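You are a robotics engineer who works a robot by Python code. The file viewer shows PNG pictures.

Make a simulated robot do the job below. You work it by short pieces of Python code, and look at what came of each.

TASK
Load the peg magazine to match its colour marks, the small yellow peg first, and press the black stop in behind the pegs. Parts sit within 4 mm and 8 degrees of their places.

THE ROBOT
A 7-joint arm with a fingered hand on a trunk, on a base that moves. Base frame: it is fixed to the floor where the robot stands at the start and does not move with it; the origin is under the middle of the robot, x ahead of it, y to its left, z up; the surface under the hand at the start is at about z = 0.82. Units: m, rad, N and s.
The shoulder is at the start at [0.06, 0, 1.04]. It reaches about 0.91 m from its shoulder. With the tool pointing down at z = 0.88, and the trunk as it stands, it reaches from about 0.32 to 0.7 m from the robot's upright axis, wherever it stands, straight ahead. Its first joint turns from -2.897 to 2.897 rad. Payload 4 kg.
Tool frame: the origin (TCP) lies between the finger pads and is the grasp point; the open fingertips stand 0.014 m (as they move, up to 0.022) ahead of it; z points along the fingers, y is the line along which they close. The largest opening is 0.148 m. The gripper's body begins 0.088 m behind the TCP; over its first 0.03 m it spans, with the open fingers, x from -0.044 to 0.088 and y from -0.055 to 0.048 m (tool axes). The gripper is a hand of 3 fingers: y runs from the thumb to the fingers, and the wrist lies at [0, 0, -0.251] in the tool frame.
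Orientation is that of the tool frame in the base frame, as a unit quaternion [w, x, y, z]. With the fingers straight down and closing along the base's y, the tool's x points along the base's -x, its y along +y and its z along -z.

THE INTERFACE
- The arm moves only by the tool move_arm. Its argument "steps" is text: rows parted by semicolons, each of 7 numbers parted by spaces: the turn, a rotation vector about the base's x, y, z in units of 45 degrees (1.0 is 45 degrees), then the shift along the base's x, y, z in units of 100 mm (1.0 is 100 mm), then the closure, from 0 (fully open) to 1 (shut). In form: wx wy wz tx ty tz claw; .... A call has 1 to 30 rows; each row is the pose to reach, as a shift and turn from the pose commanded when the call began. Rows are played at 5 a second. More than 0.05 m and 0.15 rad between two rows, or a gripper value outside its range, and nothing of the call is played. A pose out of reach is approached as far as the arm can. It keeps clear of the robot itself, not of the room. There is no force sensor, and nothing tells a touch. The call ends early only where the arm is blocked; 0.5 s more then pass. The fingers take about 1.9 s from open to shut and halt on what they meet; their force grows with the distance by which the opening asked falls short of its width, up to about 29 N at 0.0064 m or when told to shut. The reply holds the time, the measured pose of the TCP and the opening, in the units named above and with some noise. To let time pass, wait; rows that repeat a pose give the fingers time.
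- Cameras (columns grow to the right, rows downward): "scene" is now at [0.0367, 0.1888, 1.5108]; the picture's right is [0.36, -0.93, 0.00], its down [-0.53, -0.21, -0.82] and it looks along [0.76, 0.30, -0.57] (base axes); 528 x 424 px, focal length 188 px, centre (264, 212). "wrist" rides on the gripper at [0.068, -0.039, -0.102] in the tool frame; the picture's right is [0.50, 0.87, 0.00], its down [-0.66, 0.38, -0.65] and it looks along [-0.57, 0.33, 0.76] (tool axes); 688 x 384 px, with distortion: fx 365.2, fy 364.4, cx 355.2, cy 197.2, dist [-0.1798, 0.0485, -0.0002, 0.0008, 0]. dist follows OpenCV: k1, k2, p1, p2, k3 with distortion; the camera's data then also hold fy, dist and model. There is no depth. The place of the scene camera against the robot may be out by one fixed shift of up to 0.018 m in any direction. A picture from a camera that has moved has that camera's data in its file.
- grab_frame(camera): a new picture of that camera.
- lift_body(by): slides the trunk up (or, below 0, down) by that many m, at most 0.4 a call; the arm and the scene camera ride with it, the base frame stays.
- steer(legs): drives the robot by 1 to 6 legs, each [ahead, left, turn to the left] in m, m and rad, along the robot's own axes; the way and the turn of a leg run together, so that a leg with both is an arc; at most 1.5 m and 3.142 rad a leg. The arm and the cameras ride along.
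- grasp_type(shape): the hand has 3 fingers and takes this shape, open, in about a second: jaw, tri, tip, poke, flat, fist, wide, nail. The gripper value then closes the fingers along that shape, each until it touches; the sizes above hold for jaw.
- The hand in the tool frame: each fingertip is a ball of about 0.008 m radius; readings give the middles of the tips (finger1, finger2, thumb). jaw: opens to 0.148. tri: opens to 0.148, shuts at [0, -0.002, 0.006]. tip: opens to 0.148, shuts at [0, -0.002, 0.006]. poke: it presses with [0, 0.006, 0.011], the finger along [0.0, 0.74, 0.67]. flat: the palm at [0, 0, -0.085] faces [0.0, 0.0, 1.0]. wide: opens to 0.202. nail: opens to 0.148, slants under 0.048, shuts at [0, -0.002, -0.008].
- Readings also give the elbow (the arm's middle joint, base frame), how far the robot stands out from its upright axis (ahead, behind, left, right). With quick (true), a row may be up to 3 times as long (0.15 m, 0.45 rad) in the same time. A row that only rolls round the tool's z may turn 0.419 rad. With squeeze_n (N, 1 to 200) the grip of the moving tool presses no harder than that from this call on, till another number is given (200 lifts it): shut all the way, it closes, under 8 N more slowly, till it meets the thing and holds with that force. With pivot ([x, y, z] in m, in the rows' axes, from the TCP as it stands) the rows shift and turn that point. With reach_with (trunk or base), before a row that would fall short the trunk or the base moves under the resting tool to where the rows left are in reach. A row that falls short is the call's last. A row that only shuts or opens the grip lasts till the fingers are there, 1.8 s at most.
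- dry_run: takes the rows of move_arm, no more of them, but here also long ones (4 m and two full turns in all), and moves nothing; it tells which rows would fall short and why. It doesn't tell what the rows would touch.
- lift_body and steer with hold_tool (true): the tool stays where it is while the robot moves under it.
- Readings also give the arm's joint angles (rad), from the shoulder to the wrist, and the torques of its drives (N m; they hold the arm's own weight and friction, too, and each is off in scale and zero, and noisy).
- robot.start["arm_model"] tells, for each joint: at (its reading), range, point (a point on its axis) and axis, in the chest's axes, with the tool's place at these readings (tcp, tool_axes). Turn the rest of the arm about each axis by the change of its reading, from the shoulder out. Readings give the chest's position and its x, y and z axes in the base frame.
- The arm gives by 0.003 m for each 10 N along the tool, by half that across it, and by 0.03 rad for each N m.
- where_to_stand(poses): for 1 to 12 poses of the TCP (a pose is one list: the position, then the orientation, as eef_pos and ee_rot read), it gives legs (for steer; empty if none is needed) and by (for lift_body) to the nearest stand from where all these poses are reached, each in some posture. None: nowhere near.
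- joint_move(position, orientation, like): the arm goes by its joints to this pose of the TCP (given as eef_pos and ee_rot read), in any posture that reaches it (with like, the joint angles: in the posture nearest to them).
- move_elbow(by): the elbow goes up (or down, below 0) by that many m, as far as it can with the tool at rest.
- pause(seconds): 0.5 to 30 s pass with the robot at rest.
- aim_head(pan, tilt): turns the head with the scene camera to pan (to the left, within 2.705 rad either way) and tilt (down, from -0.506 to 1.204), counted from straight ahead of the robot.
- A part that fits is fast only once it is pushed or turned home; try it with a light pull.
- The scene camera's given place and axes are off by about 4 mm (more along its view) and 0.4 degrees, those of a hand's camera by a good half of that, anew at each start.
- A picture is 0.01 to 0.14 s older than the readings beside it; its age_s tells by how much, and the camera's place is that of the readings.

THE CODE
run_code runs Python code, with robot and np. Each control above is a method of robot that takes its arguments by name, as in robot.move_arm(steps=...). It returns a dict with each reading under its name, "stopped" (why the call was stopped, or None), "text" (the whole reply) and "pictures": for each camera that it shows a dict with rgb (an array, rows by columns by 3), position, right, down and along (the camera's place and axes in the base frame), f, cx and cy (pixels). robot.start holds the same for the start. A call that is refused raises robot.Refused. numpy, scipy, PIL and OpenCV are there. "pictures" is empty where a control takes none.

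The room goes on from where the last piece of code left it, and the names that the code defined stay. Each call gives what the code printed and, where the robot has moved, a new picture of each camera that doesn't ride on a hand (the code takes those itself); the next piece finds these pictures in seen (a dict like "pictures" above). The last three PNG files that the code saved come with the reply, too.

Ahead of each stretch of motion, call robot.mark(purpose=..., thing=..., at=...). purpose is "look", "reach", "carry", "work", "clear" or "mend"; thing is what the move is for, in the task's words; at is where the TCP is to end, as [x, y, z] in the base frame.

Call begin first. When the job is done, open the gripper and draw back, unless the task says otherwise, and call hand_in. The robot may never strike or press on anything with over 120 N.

Request:
begin()

```text
The code runs in /workdir/runs/start0.
time_s: 0.0
eef_pos: [0.3961, 0.0317, 1.106]
ee_rot: [0.0, 0.0, 1.0, 0.0]
grip_width: 0.1477
shape: jaw
fingertips: [[0.0708, 0.0406, 0.0057], [-0.0714, 0.0412, 0.0063], [-0.0003, -0.0812, 0.0057]]
joint angles: [-0.223, -0.075, -0.122, 1.826, -0.009, 1.389, -1.466]
joint torques: [0.56, -6.73, -0.23, -6.52, -0.08, -0.06, 0.03]
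elbow: [0.0733, -0.0004, 1.3774]
trunk travel left (down, up): [-0.475, 0.115]
robot x, y, heading: [-0.0, 0.0004, -0.004]
stands out: [0.477, 0.34, 0.339, 0.31]
chest position: [-0.0005, 0.0009, 1.0393]
chest axes: [[1.0, 0.0, 0.0], [0.0, 1.0, -0.0001], [0.0, 0.0001, 1.0]]
head pan, tilt: [0.372, 0.611]
at 0 s; pictures: scene
```

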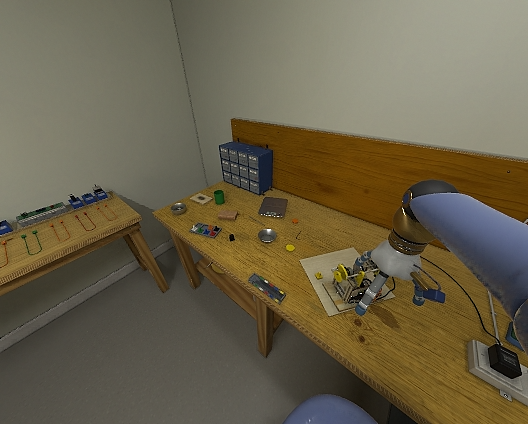

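```python
from PIL import Image
import cv2, json
print({k:(v if k not in('pictures','text') else '..') for k,v in robot.start.items()})
s=robot.grab_frame(camera='scene'); w=robot.grab_frame(camera='wrist')
print(s.keys()); print(s['text']); print(w['text'])
S=s['pictures']['scene']; W=w['pictures']['wrist']
print({k:v for k,v in S.items() if k!='rgb'}); print({k:v for k,v in W.items() if k!='rgb'})
def save(rgb,name,box=None,k=2):
    im=Image.fromarray(np.asarray(rgb).astype(np.uint8))
    if box: im=im.crop(box)
    im=im.resize((int(im.width*k),int(im.height*k)),Image.BICUBIC); im.save(name)
save(S['rgb'],'s.png',(270,210,450,350),6); save(W['rgb'],'w.png',None,2)
```

```text
{'stopped': None, 'text': '..', 'time_s': 0.0, 'eef_pos': [0.3961, 0.0317, 1.106], 'ee_rot': [0.0, 0.0, 1.0, 0.0], 'grip_width': 0.1477, 'shape': 'jaw', 'fingertips': [[0.0708, 0.0406, 0.0057], [-0.0714, 0.0412, 0.0063], [-0.0003, -0.0812, 0.0057]], 'joint angles': [-0.223, -0.075, -0.122, 1.826, -0.009, 1.389, -1.466], 'joint torques': [0.56, -6.73, -0.23, -6.52, -0.08, -0.06, 0.03], 'elbow': [0.0733, -0.0004, 1.3774], 'trunk travel left (down, up)': [-0.475, 0.115], 'robot x, y, heading': [-0.0, 0.0004, -0.004], 'stands out': [0.477, 0.34, 0.339, 0.31], 'chest position': [-0.0005, 0.0009, 1.0393], 'chest axes': [[1.0, 0.0, 0.0], [0.0, 1.0, -0.0001], [0.0, 0.0001, 1.0]], 'head pan, tilt': [0.372, 0.611], 'pictures': '..', 'arm_model': {'at': [-0.22358, -0.0747, -0.12147, 1.82631, -0.00925, 1.38946, -1.46643], 'range': [[-2.86234, 2.86234], [-1.46608, 2.05949], [-2.56563, 2.56563], [0.03491, 2.56563], [-2.86234, 2.86234], [-2.00713, 2.00713], [-3.00197, 3.00197]], 'point': [[0.06, -0.0001, -0.1617], [0.06, -0.0001, 0.0002], [0.0526, -0.0018, 0.1009], [0.0717, -0.002, 0.3386], [0.1795, 0.009, 0.3558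], [0.3947, 0.0315, 0.3162], [0.3947, 0.0315, 0.2462]], 'axis': [[0.0, 0.0001, -1.0], [-0.2218, 0.9751, 0.0001], [-0.0728, -0.0166, 0.9972], [-0.1023, 0.9947, 0.0091], [0.9783, 0.1023, -0.1802], [-0.104, 0.9946, 0.0001], [0.0, 0.0001, -1.0]], 'slides': [False, False, False, False, False, False, False], 'tcp': [0.3947, 0.0315, 0.0655], 'tool_axes': [[-1.0, 0.0001, 0.0], [0.0001, 1.0, 0.0001], [0.0, 0.0001, -1.0]]}}
dict_keys(['stopped', 'text', 'taken', 'pictures'])
taken
taken
{'position': array([0.0367, 0.1888, 1.5108]), 'right': array([ 3.630e-01, -9.318e-01,  1.000e-04]), 'down': array([-0.5346, -0.2083, -0.8191]), 'along': array([ 0.7632,  0.2973, -0.5737]), 'f': 188.0, 'cx': 264.0, 'cy': 212.0, 'age_s': 0.12}
{'position': array([ 0.3259, -0.0081,  1.207 ]), 'right': array([-4.990e-01,  8.666e-01,  6.000e-04]), 'down': array([0.6557, 0.3772, 0.654 ]), 'along': array([ 0.5666,  0.3268, -0.7565]), 'f': 365.2, 'cx': 355.2, 'cy': 197.2, 'fy': 364.4, 'dist': array([-0.1798,  0.0485, -0.0002,  0.0008,  0.    ]), 'model': 'radial', 'age_s': 0.138}
at 0 s; pictures: s.png, w.png
```

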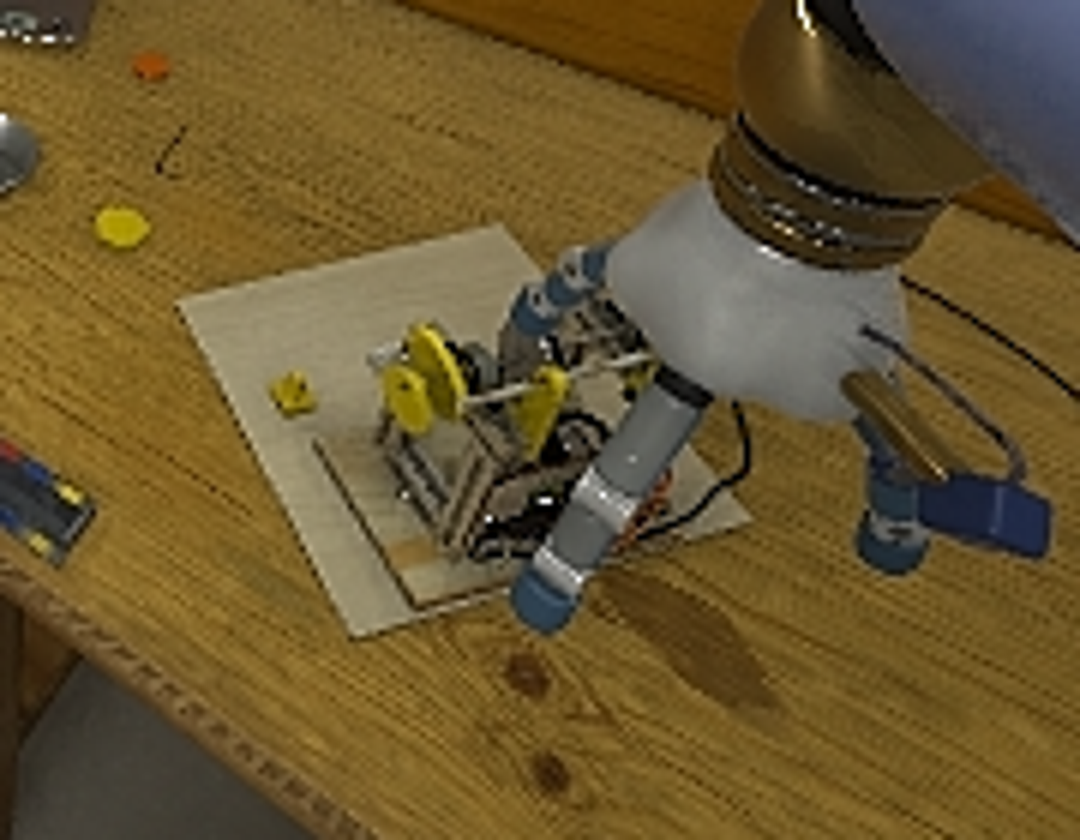

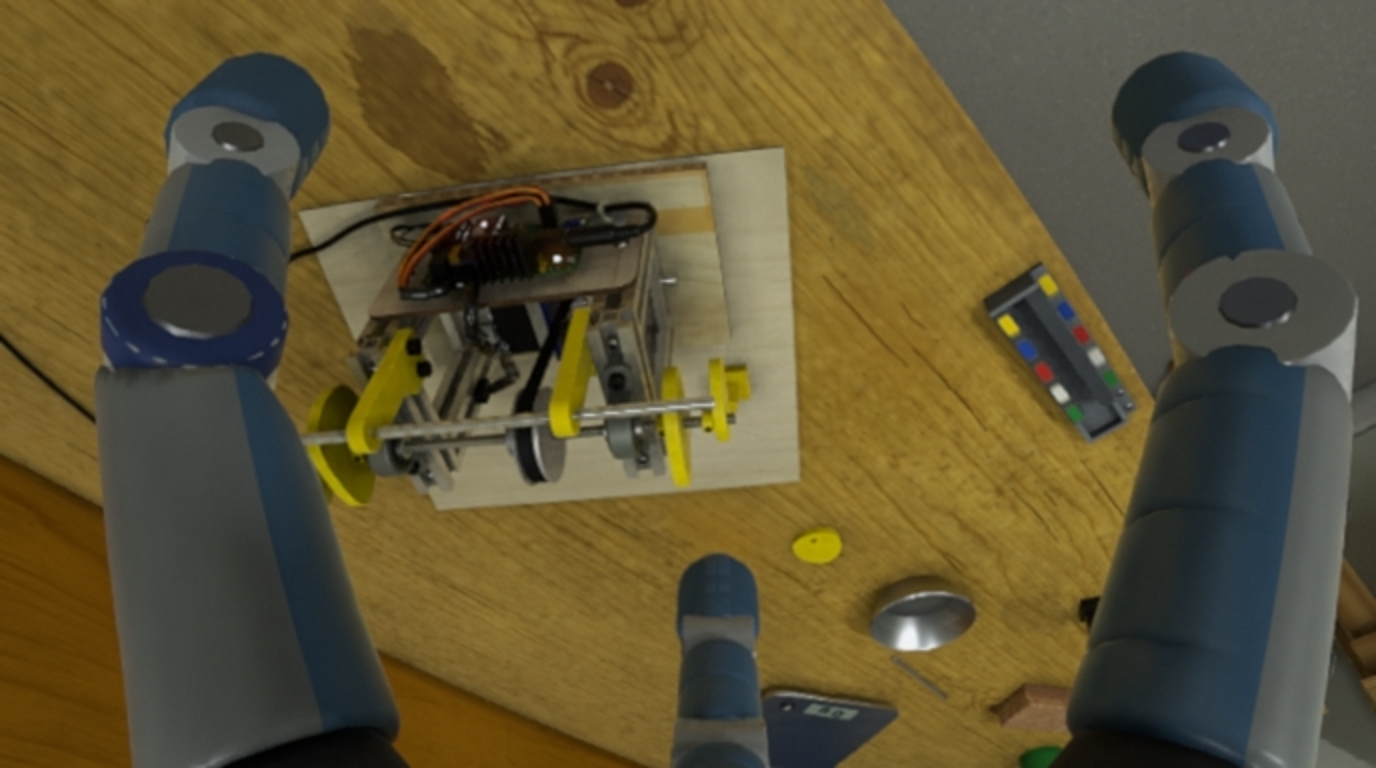

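```python
save(S['rgb'],'s.png',(160,170,320,320),7); save(W['rgb'],'w.png',(470,110,600,240),7)
def ray(P,u,v):
    if 'dist' in P:
        K=np.array([[P['f'],0,P['cx']],[0,P['fy'],P['cy']],[0,0,1]])
        x,y=cv2.undistortPointsIter(np.array([[[u,v]]],float),K,np.array(P['dist']),None,None,(3,100,1e-10))[0,0]
    else:
        x=(u-P['cx'])/P['f']; y=(v-P['cy'])/P['f']
    d=np.array(P['along'])+x*np.array(P['right'])+y*np.array(P['down'])
    return d/np.linalg.norm(d)
def hit(P,u,v,z):
    d=ray(P,u,v); p=np.array(P['position']); return p+d*(z-p[2])/d[2]
def proj(P,X):
    X=np.atleast_2d(np.array(X,float))-np.array(P['position'])
    z=X@P['along']; x=X@P['right']/z; y=X@P['down']/z
    if 'dist' in P:
        k1,k2,p1,p2,k3=P['dist']; r2=x*x+y*y; g=1+k1*r2+k2*r2**2+k3*r2**3
        xd=x*g+2*p1*x*y+p2*(r2+2*x*x); yd=y*g+p1*(r2+2*y*y)+2*p2*x*y
        return np.stack([P['cx']+P['f']*xd,P['cy']+P['fy']*yd],1)
    return np.stack([P['cx']+P['f']*x,P['cy']+P['f']*y],1)
for n,uv in dict(mag=(267,288),tray=(206,230),stop=(232,238),bowl=(268,236),edge1=(153,211),edge2=(400,410),mech=(350,285),ydisc=(290,247)).items():
    print(n,hit(S,*uv,0.82).round(3))
print(hit(W,530,176,0.82),hit(W,409,273,0.82),hit(W,545,305,0.82))
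```

```text
mag [0.459 0.34  0.82 ]
tray [0.672 0.787 0.82 ]
stop [0.668 0.618 0.82 ]
bowl [0.752 0.444 0.82 ]
edge1 [0.706 1.218 0.82 ]
edge2 [ 0.259 -0.098  0.82 ]
mech [0.596 0.026 0.82 ]
ydisc [0.716 0.312 0.82 ]
[0.46095791 0.3500382  0.82      ] [0.72008609 0.32669811 0.82      ] [0.67603367 0.64523205 0.82      ]
at 0 s; pictures: s.png, w.png
```

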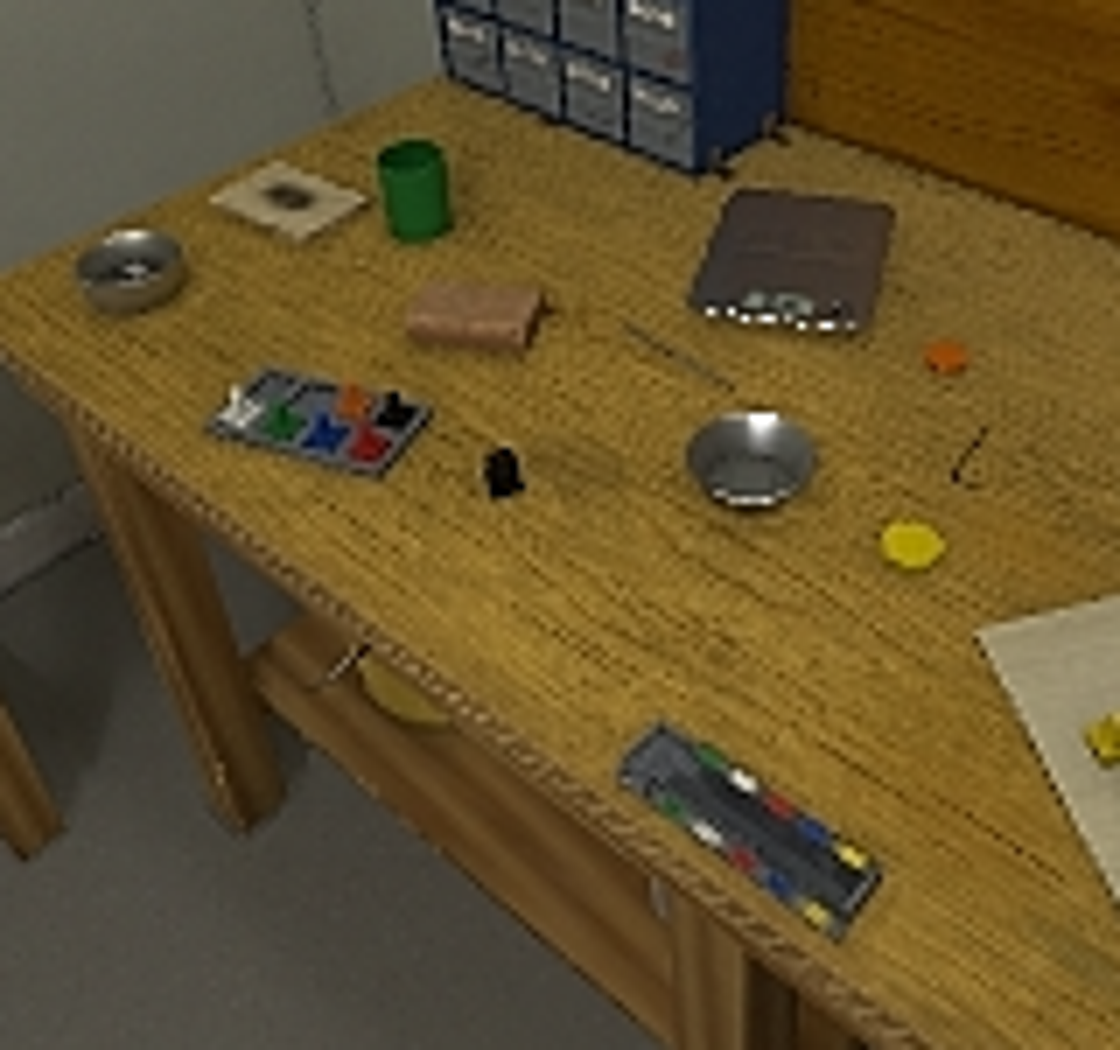

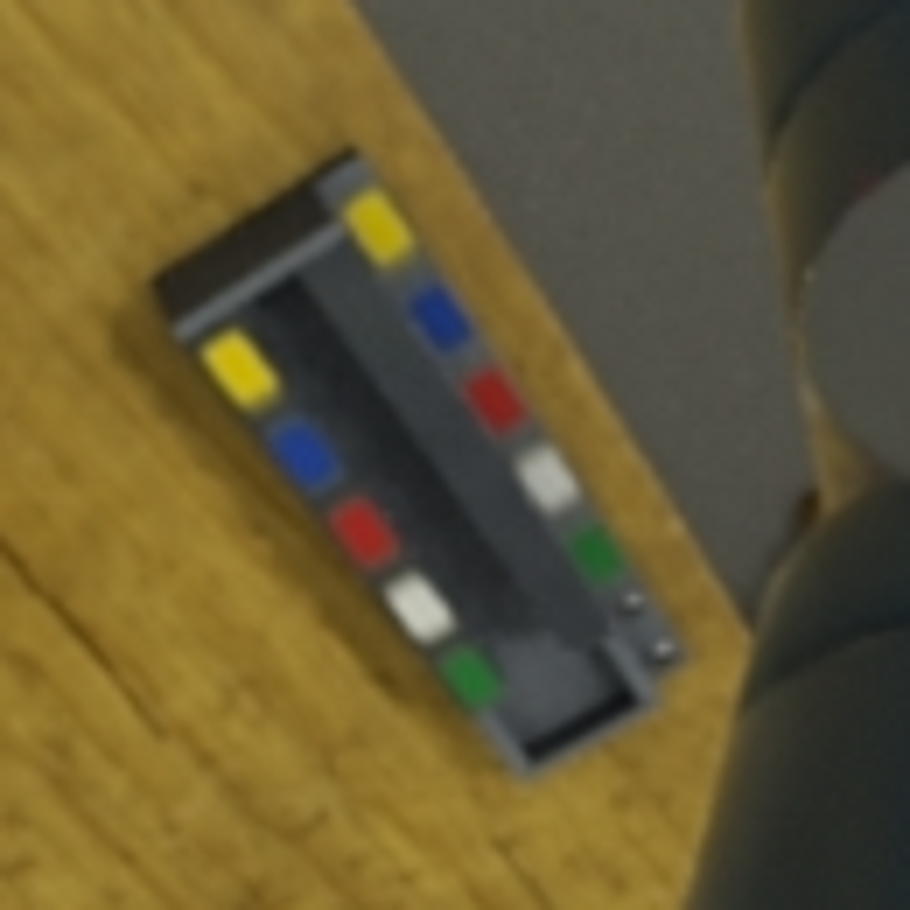

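```python
def avg(cam,n=8):
    fr=[robot.grab_frame(camera=cam)['pictures'][cam] for _ in range(n)]
    P=dict(fr[-1]); P['rgb']=np.mean([f['rgb'].astype(float) for f in fr],0); 
    for k in('position','right','down','along'): P[k]=np.mean([f[k] for f in fr],0)
    return P
S=avg('scene');W=avg('wrist')
save(S['rgb'],'s.png',(295,250,355,300),16); save(W['rgb'],'w.png',(325,160,425,295),8); save(S['rgb'],'s2.png',(165,195,245,250),14)
print(hit(S,319,276,0.825),hit(W,369,191,0.825))
for uv in [(265,357),(195,288),(165,291)]: print(hit(S,*uv,0))
```

```text
[0.58967972 0.15162523 0.825     ] [0.59292997 0.16763737 0.825     ]
[0.47887424 0.35384369 0.        ]
[0.72769383 1.11559409 0.        ]
[0.60846592 1.34163348 0.        ]
at 0 s; pictures: s.png, w.png, s2.png
```

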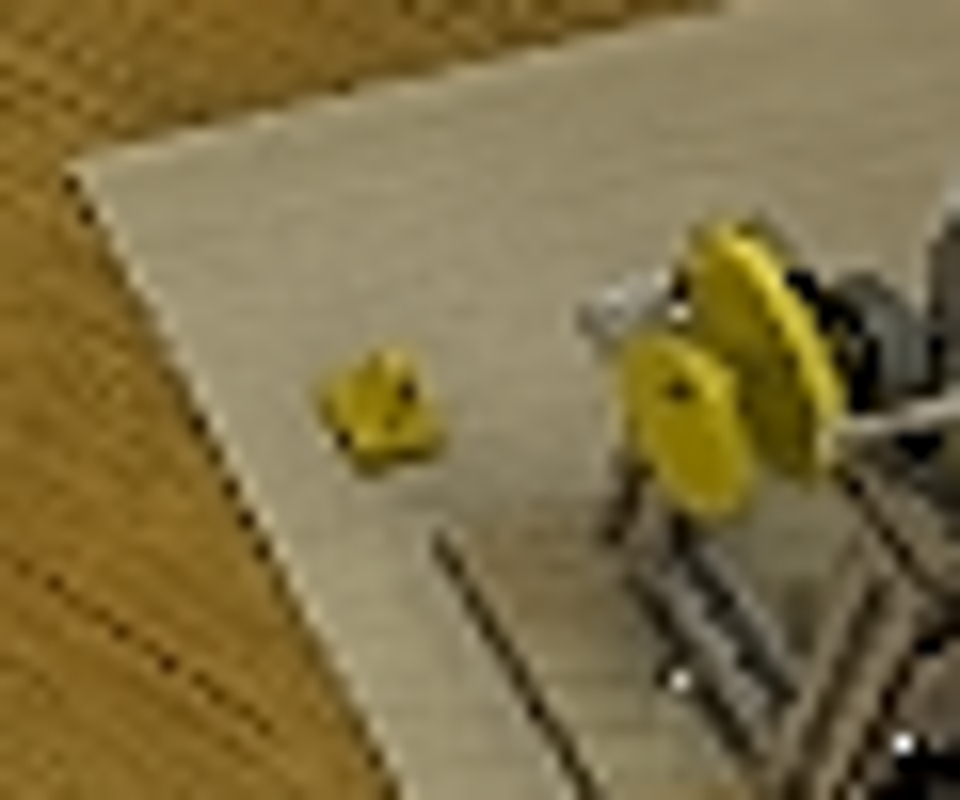

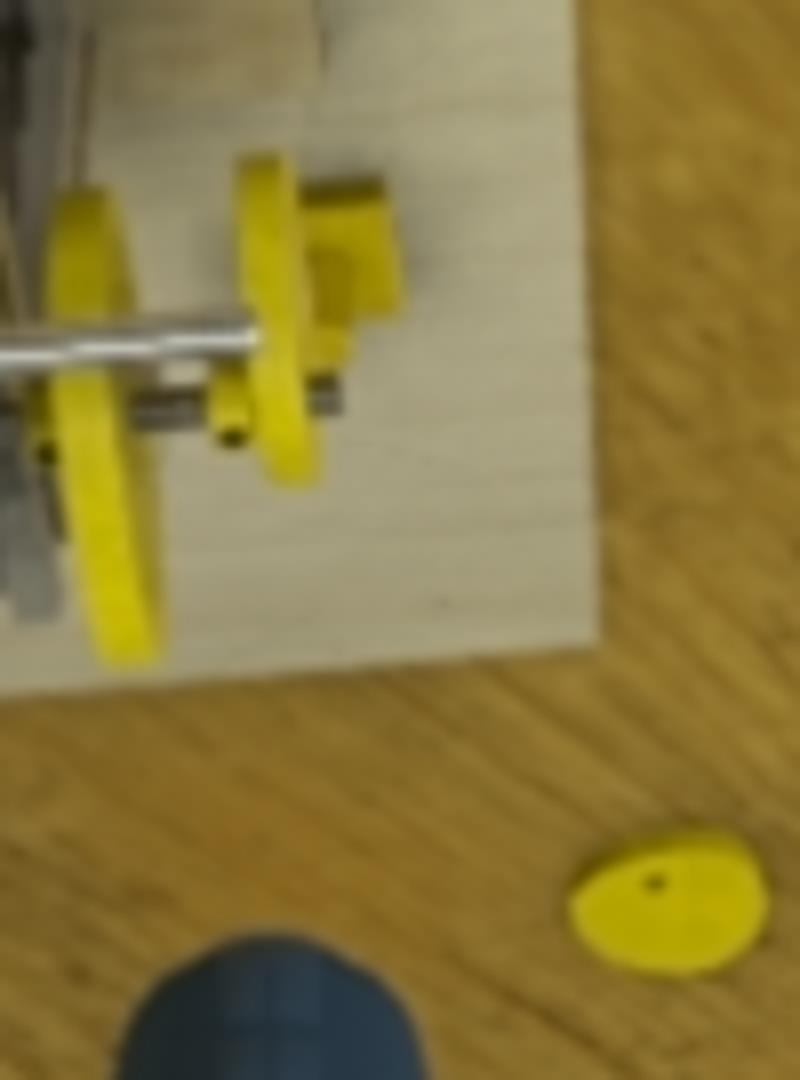

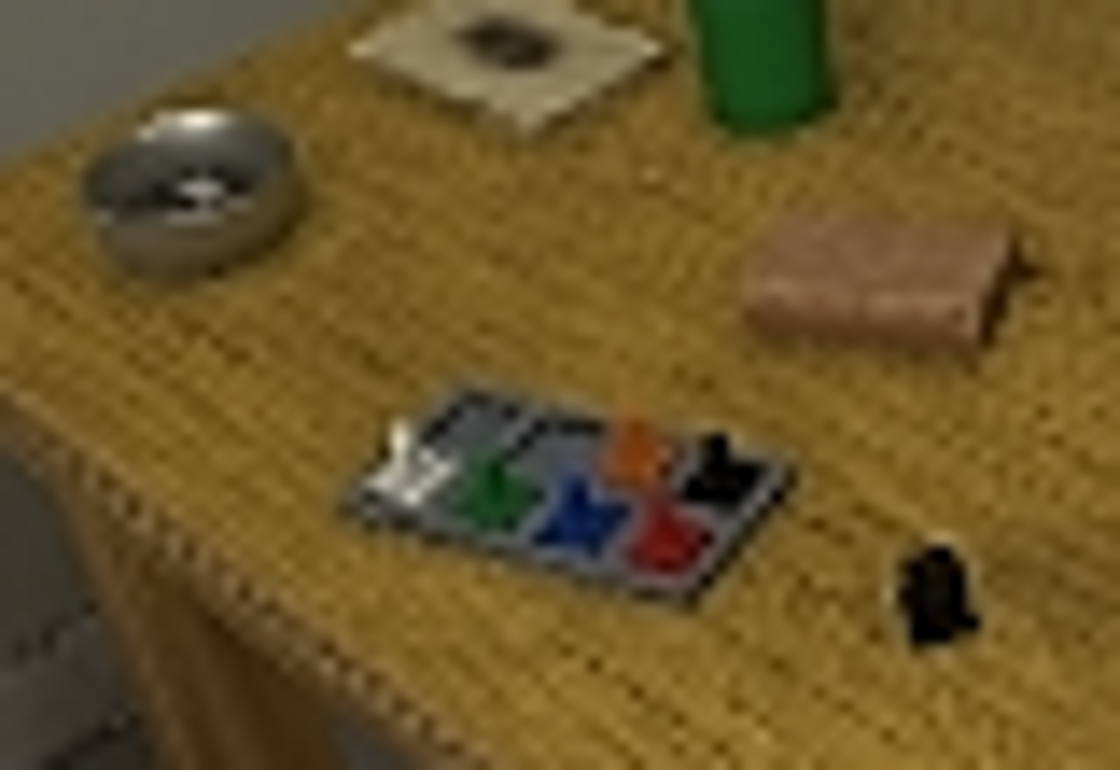

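```python
save(S['rgb'],'s.png',(240,225,400,325),8); save(W['rgb'],'w.png',(250,30,600,300),4)
def tri(obs):
    A=np.zeros((3,3));b=np.zeros(3)
    for P,u,v in obs:
        d=ray(P,u,v);M=np.eye(3)-np.outer(d,d);A+=M;b+=M@np.array(P['position'])
    X=np.linalg.solve(A,b)
    return X,[np.round(proj(P,X)[0]-[u,v],1) for P,u,v in obs]
```

```text
at 0 s; pictures: s.png, w.png
```

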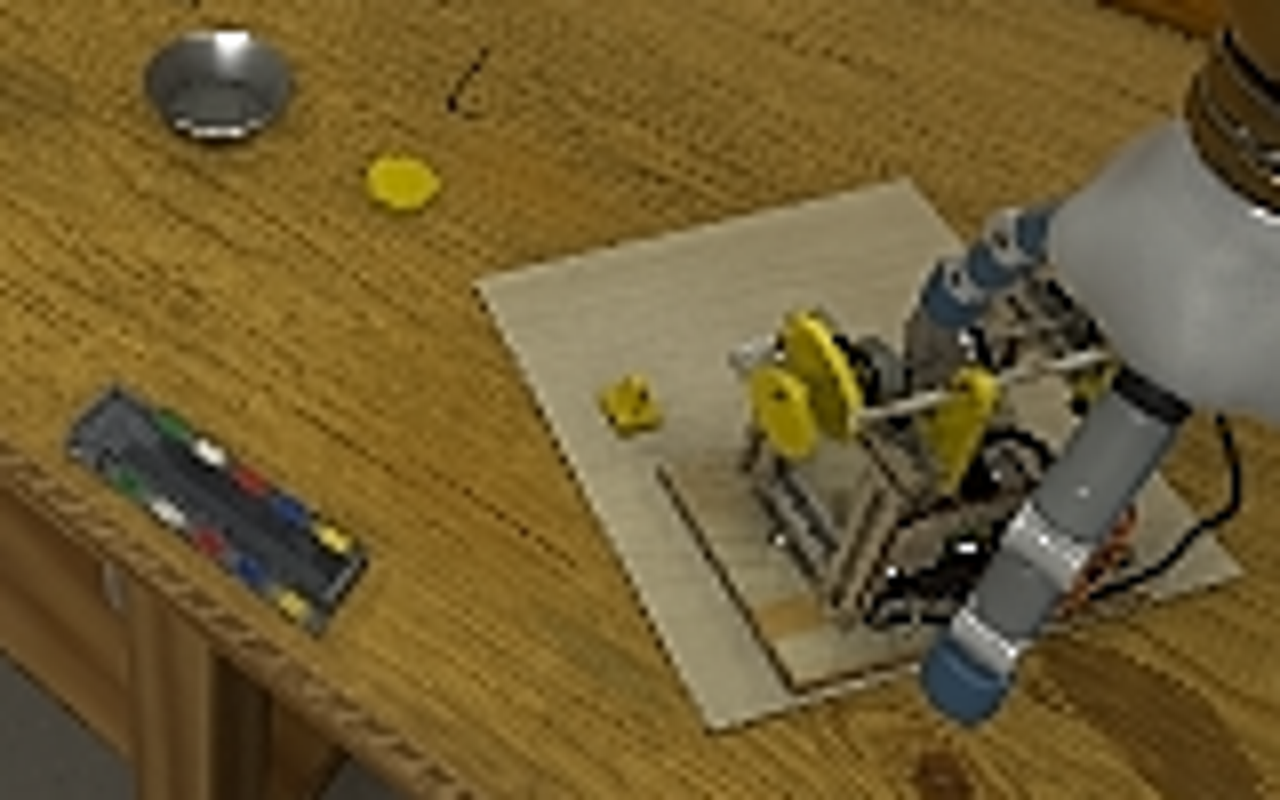

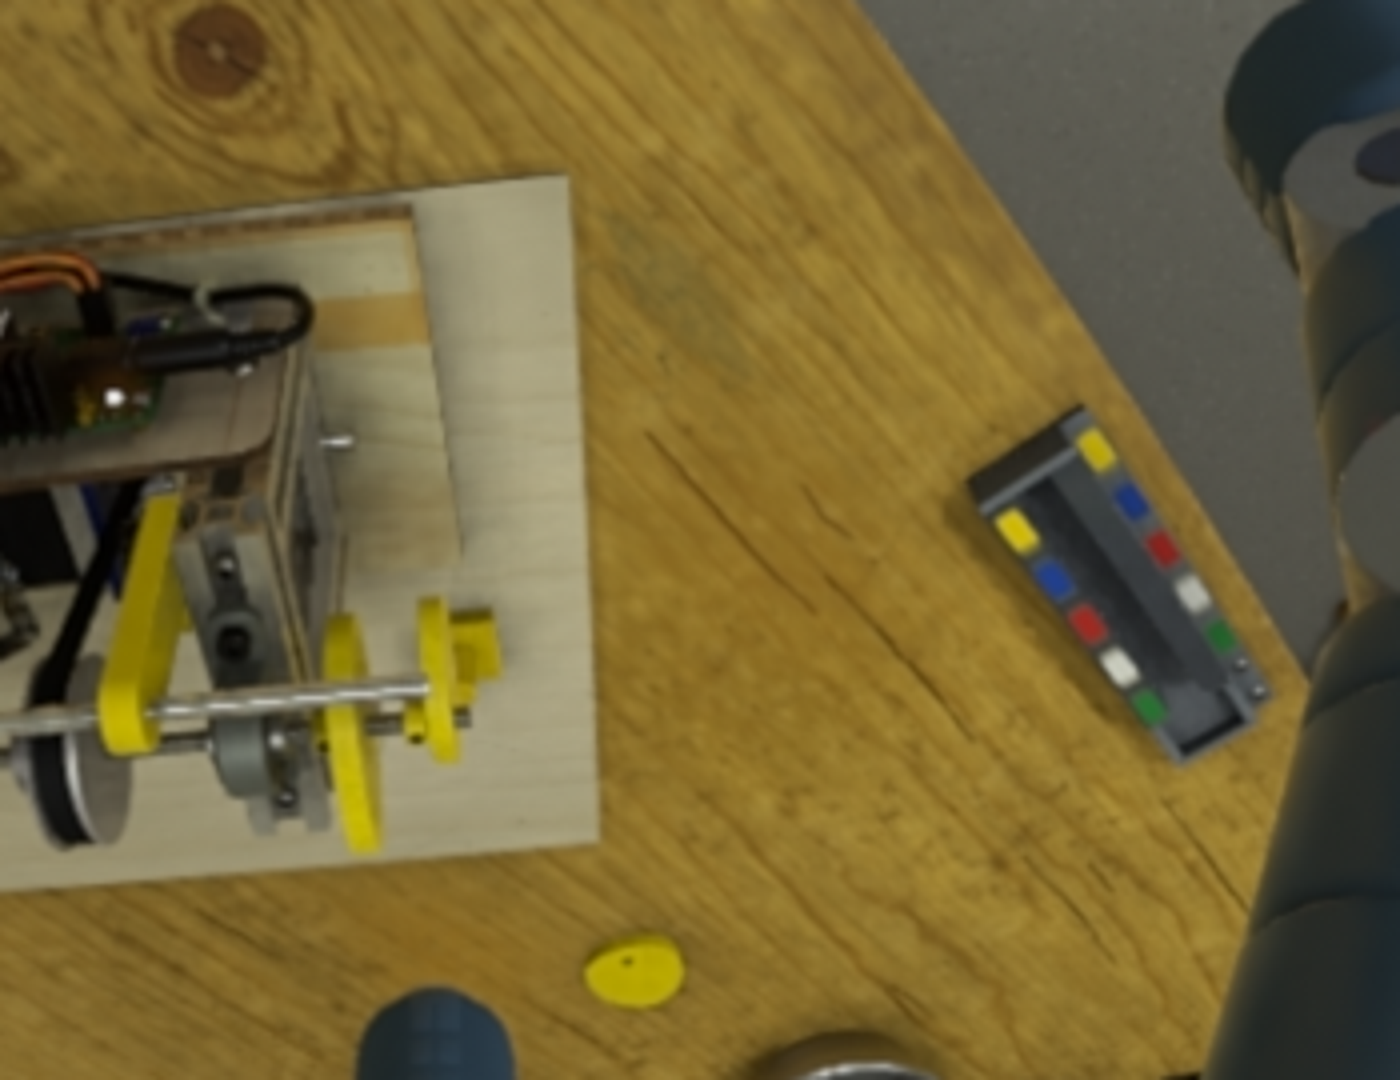

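```python
fs=lambda x,y:(240+x/8-.5,225+y/8-.5); fw=lambda x,y:(250+x/4-.5,30+y/4-.5)
pairs=dict(c1=(fs(473,284),fw(598,840)),c2=(fs(712,731),fw(567,177)),knot=(fs(942,772),fw(219,50)),disc=(fs(402,181),fw(636,973)),
 yf=(fs(333,540),fw(1016,530)),yn=(fs(292,604),fw(1095,451)),rf=(fs(250,480),fw(1088,624)),rn=(fs(208,540),fw(1163,548)),wf=(fs(209,452),fw(1119,667)),wn=(fs(167,512),fw(1193,593)),
 shaft=(fs(778,396),fw(470,717)),pegtop=(fs(636,380),fw(462,700)),bigcam=(fs(805,314),fw(366,850)),fol=(fs(978,378),fw(125,730)),smallcam=(fs(800,455),fw(433,600)),base=(fs(792,688),fw(411,212)))
from scipy.optimize import least_squares
def res(p):
    S2=dict(S);S2['position']=S['position']+p
    r=[]
    for k in ['c1','c2','knot','disc','yf','yn','rf','rn','wf','wn']:
        a,b=pairs[k];X,e=tri([(S2,*a),(W,*b)]);r+=list(e[0])+list(e[1])
    return r
def res(p):
    S2=dict(S);S2['position']=S['position']+p[:3]
    r=[]
    for k,dz in dict(c1=.003,c2=.003,knot=0,disc=.006,yf=.015,yn=.015,rf=.015,rn=.015,wf=.015,wn=.015).items():
        a,b=pairs[k]; r+=list((hit(S2,*a,p[3]+dz)-hit(W,*b,p[3]+dz))[:2]*1000)
    return r+list(p[:3]*100)+[(p[3]-.82)*100]
o=least_squares(res,[0,0,0,.82]);print(o.x,np.round(o.fun,1))
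S2=dict(S);S2['position']=S['position']+o.x[:3]
for k,(a,b) in pairs.items():
    X,e=tri([(S2,*a),(W,*b)]);print(k,X.round(3),e)
```

```text
[ 0.01413079 -0.00208045 -0.00888919  0.83349551] [-3.1 -2.4  0.1 -1.2  4.   0.4  0.7 -2.8  0.4 -2.1 -2.5  5.4  1.3 -4.
 -0.7  5.2  1.  -3.8 -1.4  5.2  1.4 -0.2 -0.9  1.3]
c1 [0.639 0.248 0.839] [array([ 0. , -0.3]), array([ 0.3, -0.7])]
c2 [0.434 0.098 0.839] [array([-0. , -0.1]), array([-0. , -0.2])]
knot [0.45  0.005 0.838] [array([0.3, 0.5]), array([0.4, 1.6])]
disc [0.696 0.305 0.844] [array([-0. ,  0.1]), array([-0.1,  0.2])]
yf [0.452 0.274 0.851] [array([-0., -0.]), array([ 0. , -0.1])]
yn [0.421 0.284 0.84 ] [array([-0.,  0.]), array([-0.,  0.])]
rf [0.466 0.32  0.854] [array([-0.,  0.]), array([-0.,  0.])]
rn [0.436 0.33  0.842] [array([-0. ,  0.2]), array([-0.1,  0.5])]
wf [0.474 0.345 0.853] [array([-0., -0.]), array([-0., -0.])]
wn [0.443 0.354 0.842] [array([-0. ,  0.1]), array([-0.1,  0.2])]
shaft [0.502 0.105 0.98 ] [array([ 0. , -0.2]), array([ 0.2, -0.6])]
pegtop [0.584 0.155 0.867] [array([ 0. , -0.3]), array([ 0.3, -0.8])]
bigcam [0.537 0.099 0.993] [array([ 0., -0.]), array([ 0.1, -0.1])]
fol [0.515 0.037 1.008] [array([ 0. , -0.2]), array([ 0.3, -0.8])]
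smallcam [0.493 0.091 0.958] [array([-0. , -0.1]), array([ 0.1, -0.4])]
base [0.463 0.067 0.842] [array([0.1, 0.2]), array([0. , 0.6])]
at 0 s; pictures: none, as the robot has not moved
```

```python
from scipy.spatial.transform import Rotation as Rot
from scipy.interpolate import PchipInterpolator
R0=Rot.from_quat([0,1,0,0])
CAMT=np.array([0.068,-0.039,-0.102])
cmd=dict(p=np.array([0.3948,0.0315,1.1052]),yaw=0.0,c=0.0)
last=None
def plan(wps,v=0.04,w=0.13,dc=0.11,ease=True,nmin=2):
    # wps: list of (x,y,z,yaw_deg,closure)
    P=np.array([[*cmd['p'],cmd['yaw'],cmd['c']]]+[list(q) for q in wps],float)
    D=np.diff(P,axis=0)
    cost=np.maximum.reduce([np.linalg.norm(D[:,:3],axis=1)/v,np.abs(np.radians(D[:,3]))/w,np.abs(D[:,4])/dc,np.full(len(D),1e-3)])
    s=np.r_[0,np.cumsum(cost)]
    f=PchipInterpolator(s,P,axis=0)
    n=max(nmin,int(np.ceil(s[-1]))+(1 if ease else 0))
    while True:
        t=np.arange(n+1)/n
        if ease:
            a=min(.5,1.5/n); tt=np.linspace(0,1,1001); vel=np.minimum(1,np.minimum(tt/a,(1-tt)/a))+.15; cs=np.r_[0,np.cumsum((vel[1:]+vel[:-1]))]; t=np.interp(t,tt,cs/cs[-1])
        Q=f(t*s[-1]); d=np.diff(Q,axis=0)
        if np.linalg.norm(d[:,:3],axis=1).max()<0.049 and np.abs(np.radians(d[:,3])).max()<0.147: break
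        n+=1
    return Q[1:]
def rows(Q):
    return '; '.join('0 0 %.5f %.5f %.5f %.5f %.4f'%((q[3]-cmd['yaw'])/45,*((q[:3]-cmd['p'])*10),min(1,max(0,q[4]))) for q in Q)
def yaw_of(q):
    M=(Rot.from_quat([q[1],q[2],q[3],q[0]])*R0.inv()).as_matrix()
    return np.degrees(np.arctan2(M[1,0],M[0,0])),np.degrees(M[:2,2]).round(2)
def show(r):
    print('t',r['time_s'],'stopped',r['stopped'],'pos',r['eef_pos'],'cmd',cmd['p'].round(4),'yaw',yaw_of(r['ee_rot']),cmd['yaw'],'grip',r['grip_width'],'c',cmd['c'])
    print(' tips',r['fingertips'],'q',r['joint angles'],'tau',r['joint torques'])
def play(Q,**kw):
    global last
    Q=np.array(Q,float)
    for i in range(0,len(Q),30):
        q=Q[i:i+30]; r=robot.move_arm(steps=rows(q),**kw); last=r
        cmd['p']=q[-1,:3].copy();cmd['yaw']=float(q[-1,3]);cmd['c']=float(q[-1,4])
        if r['stopped']: print(r['text']); break
    show(r); return r
def go(wps,kw={},**k): return play(plan(wps,**k),**kw)
def camat(x,y,z,yaw):
    Rz=Rot.from_euler('z',yaw,degrees=True).as_matrix(); P=dict(W0)
    P['position']=np.array([x,y,z])+Rz@(W0['position']-np.array([0.3948,0.0315,1.1052]))
    for k in('right','down','along'):P[k]=Rz@W0[k]
    return P
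W0=W;S0=S
print(W0['position'])
print(proj(camat(.445,.255,.985,-10),[[.415,.27,.84],[.45,.26,.85],[.455,.405,.84],[.49,.395,.85],[.584,.155,.84]]))
Q=plan([(.425,.16,1.075,-4,0),(.445,.255,.985,-10,0)]);print(Q.round(3));print(robot.dry_run(steps=rows(Q))['text'])
```

```text
[ 0.3259 -0.0081  1.207 ]
[[392.77682256  12.96070754]
 [359.46410619  61.44816889]
 [527.21617495 127.8298144 ]
 [497.24848928 164.61562918]
 [190.64130333 164.48232895]]
[[  0.399   0.049   1.105  -0.382   0.   ]
 [  0.408   0.087   1.099  -1.356   0.   ]
 [  0.417   0.124   1.088  -2.578   0.   ]
 [  0.425   0.159   1.076  -3.946   0.   ]
 [  0.432   0.19    1.057  -5.498   0.   ]
 [  0.438   0.22    1.03   -7.285   0.   ]
 [  0.443   0.245   1.     -9.12    0.   ]
 [  0.445   0.255   0.985 -10.      0.   ]]
every row is in reach
fingertips at the last pose, as now bent (base frame): [[0.382, 0.308, 0.979], [0.522, 0.283, 0.979], [0.431, 0.174, 0.979]]
at 0 s; pictures: scene
```

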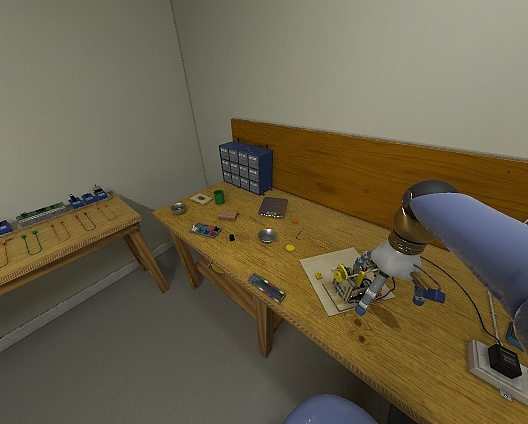

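```python
print(proj(camat(.435,.255,.985,-15),[[.415,.27,.84],[.45,.26,.85],[.455,.405,.84],[.49,.395,.85],[.584,.155,.84]]))
robot.mark(purpose='reach',thing='small yellow peg',at=[.435,.255,.985])
go([(.42,.16,1.075,-6,0),(.435,.255,.985,-15,0)])
W1=avg('wrist');S1=avg('scene',4)
save(W1['rgb'],'w.png',None,2); save(W1['rgb'],'w2.png',(350,0,590,200),5)
```

```text
[[385.02637621  24.5867517 ]
 [356.36014025  74.74520435]
 [530.607929   125.13567759]
 [503.07047689 163.88101384]
 [203.96859656 183.97039813]]
t 2.1 stopped None pos [0.4344, 0.254, 0.9852] cmd [0.435 0.255 0.985] yaw (np.float64(-14.818102735682423), array([-0.08,  0.24])) -15.000000000000002 grip 0.1477 c 0.0
 tips [[0.0708, 0.0406, 0.0057], [-0.0714, 0.0412, 0.0063], [-0.0003, -0.0812, 0.0057]] q [-0.518, 0.34, 0.103, 1.688, -0.044, 1.115, -0.679] tau [0.88, -12.82, -0.05, -5.96, 0.01, -0.08, 0.02]
at 2 s; pictures: scene, w.png, w2.png
```

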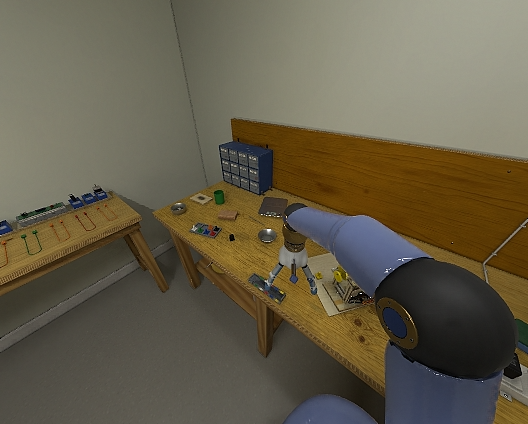

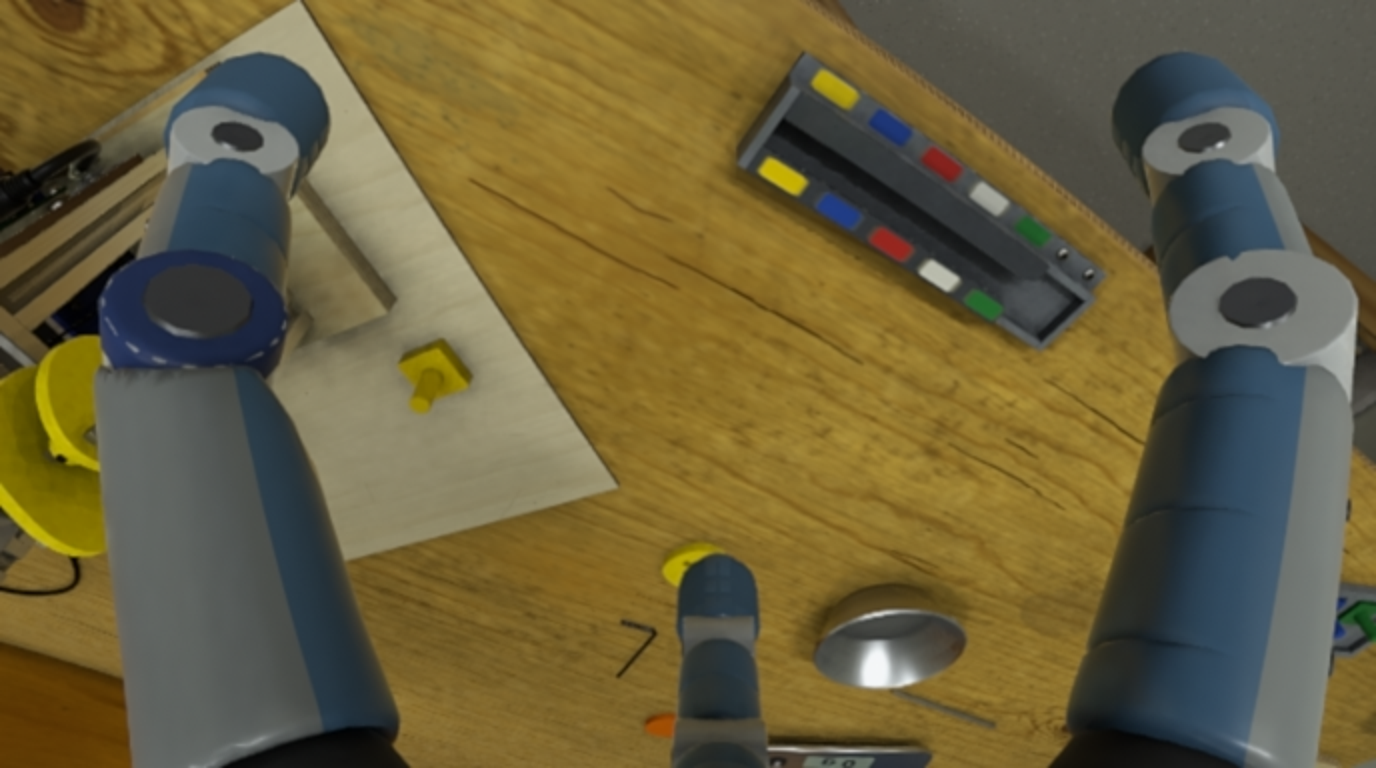

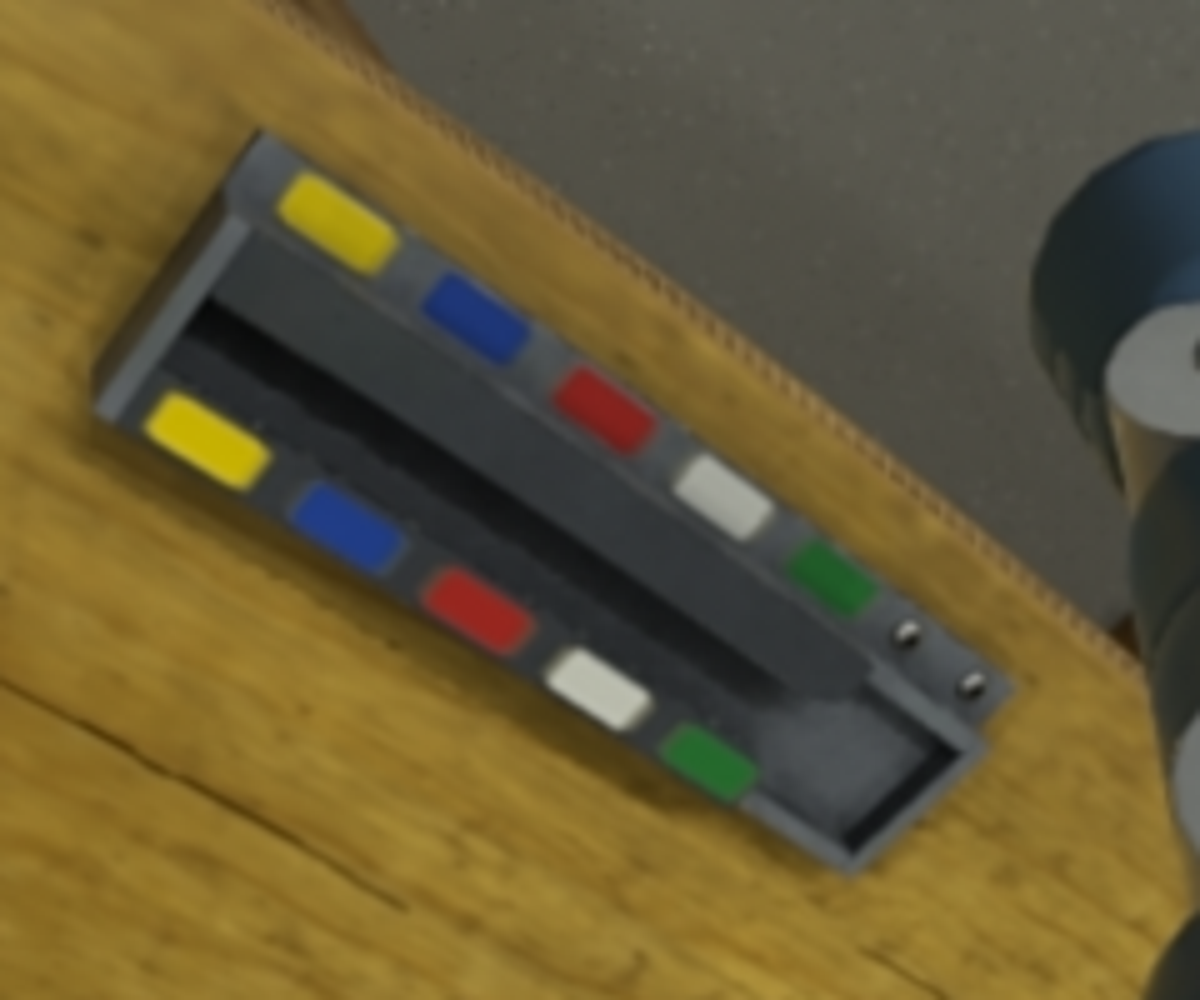

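```python
def gam(rgb,g=0.55,k=1.0): return np.clip(255*(np.asarray(rgb,float)*k/255)**g,0,255)
def blob(P,u,v,r=9,tol=0.5):
    im=P['rgb'];u0,v0=int(round(u)),int(round(v));c=im[v0-1:v0+2,u0-1:u0+2].mean((0,1))
    sub=im[v0-r:v0+r+1,u0-r:u0+r+1];d=np.linalg.norm(sub-c,axis=2);bg=np.linalg.norm(c-np.array([70,72,75]))
    wt=np.clip(1.5-2*d/bg/ (2*tol)*1.0,0,1)
    from scipy import ndimage as ni
    lab,n=ni.label(d<bg*tol);m=ni.binary_dilation(lab==lab[r,r]);wt=wt*m
    yy,xx=np.mgrid[-r:r+1,-r:r+1];return u0+(wt*xx).sum()/wt.sum(),v0+(wt*yy).sum()/wt.sum()
f0=lambda x,y:(470+x/7-.5,110+y/7-.5); f1=lambda x,y:(350+x/5-.5,y/5-.5)
mk=dict(yf=(f0(240,370),f1(207,440)),bf=(f0(303,455),f1(346,527)),rf=(f0(364,533),f1(478,610)),wf=(f0(420,608),f1(598,689)),gf=(f0(470,678),f1(709,762)),
 yn=(f0(378,228),f1(338,223)),bn=(f0(440,317),f1(475,318)),rn=(f0(494,402),f1(604,410)),wn=(f0(547,480),f1(723,497)),gn=(f0(596,554),f1(832,578)),
 s1=(f0(631,603),f1(906,634)),s2=(f0(663,649),f1(971,685)),cf=(f0(527,778),f1(850,876)),cn=(f0(657,702),f1(987,746)),ef=(f0(178,338),f1(104,418)),en=(f0(358,153),f1(262,131)),lipn=(f0(298,275),f1(210,297)),pin1=(f0(524,757),f1(846,848)),pin2=(f0(640,690),f1(962,748)))
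M={}
for k,(a,b) in mk.items():
    X,e=tri([(W0,*a),(W1,*b)]);M[k]=X;print(k,X.round(4),e)
for k,a,b in [('c1',fw(598,840),(618/2-.5,487/2-.5)),('c2',fw(567,177),(301/2-.5,0)),('pegtop',fw(462,700),(420/2-.5,404/2-.5)),('crack',fw(648,432),(472/2-.5,180/2-.5)),('crack2',fw(815,610),(677/2-.5,288/2-.5))]:
    X,e=tri([(W0,*a),(W1,*b)]);print(k,X.round(4),e)
save(gam(W1['rgb'],.7,2.0),'w2.png',(360,15,570,185),7);save(W1['rgb'],'w.png',(185,155,250,220),14)
```

```text
yf [0.4593 0.2885 0.8347] [array([-0.3,  0.6]), array([ 0.2, -1. ])]
bf [0.467  0.3132 0.8352] [array([-0.2,  0.4]), array([ 0.1, -0.8])]
rf [0.4744 0.3384 0.8353] [array([-0.2,  0.5]), array([ 0.1, -0.9])]
wf [0.4818 0.3629 0.836 ] [array([-0.2,  0.5]), array([ 0.1, -0.9])]
gf [0.4898 0.3882 0.8354] [array([-0.2,  0.4]), array([ 0.1, -0.8])]
yn [0.4268 0.299  0.8213] [array([-0.4,  0.5]), array([ 0.3, -1.1])]
bn [0.434  0.3233 0.8228] [array([-0.3,  0.5]), array([ 0.3, -1. ])]
rn [0.442  0.3486 0.8226] [array([-0.2,  0.4]), array([ 0.2, -0.7])]
wn [0.4496 0.3737 0.8227] [array([-0.2,  0.4]), array([ 0.2, -0.8])]
gn [0.4571 0.3986 0.823 ] [array([-0.2,  0.4]), array([ 0.2, -0.7])]
s1 [0.4623 0.4167 0.823 ] [array([-0.3,  0.5]), array([ 0.2, -1. ])]
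s2 [0.4669 0.4328 0.8244] [array([-0.3,  0.7]), array([ 0.2, -1.2])]
cf [0.5056 0.4276 0.8321] [array([-0.2,  0.8]), array([ 0. , -1.3])]
cn [0.4763 0.4411 0.8272] [array([-0.2,  0.4]), array([ 0.1, -0.6])]
ef [0.46   0.2729 0.8351] [array([-0.3,  0.5]), array([ 0.2, -1. ])]
en [0.4174 0.2841 0.8209] [array([-0.4,  0.5]), array([ 0.3, -1. ])]
lipn [0.4381 0.2819 0.8359] [array([-0.3,  0.6]), array([ 0.3, -1.1])]
pin1 [0.5038 0.428  0.8263] [array([-0.2,  0.6]), array([ 0. , -0.9])]
pin2 [0.4779 0.4379 0.825 ] [array([-0.4,  1. ]), array([ 0.2, -1.8])]
c1 [0.6579 0.2624 0.821 ] [array([-0. ,  0.6]), array([-0.1, -0.9])]
c2 [0.4409 0.1039 0.819 ] [array([-0.4,  0.7]), array([ 0.1, -1.3])]
pegtop [0.5973 0.1634 0.8503] [array([ 0. , -0.2]), array([0. , 0.3])]
crack [0.4989 0.1724 0.8168] [array([-0.3,  0.9]), array([ 0.1, -1.4])]
crack2 [0.5277 0.2643 0.8172] [array([-0.3,  0.9]), array([ 0.1, -1.4])]
at 2 s; pictures: w2.png, w.png
```

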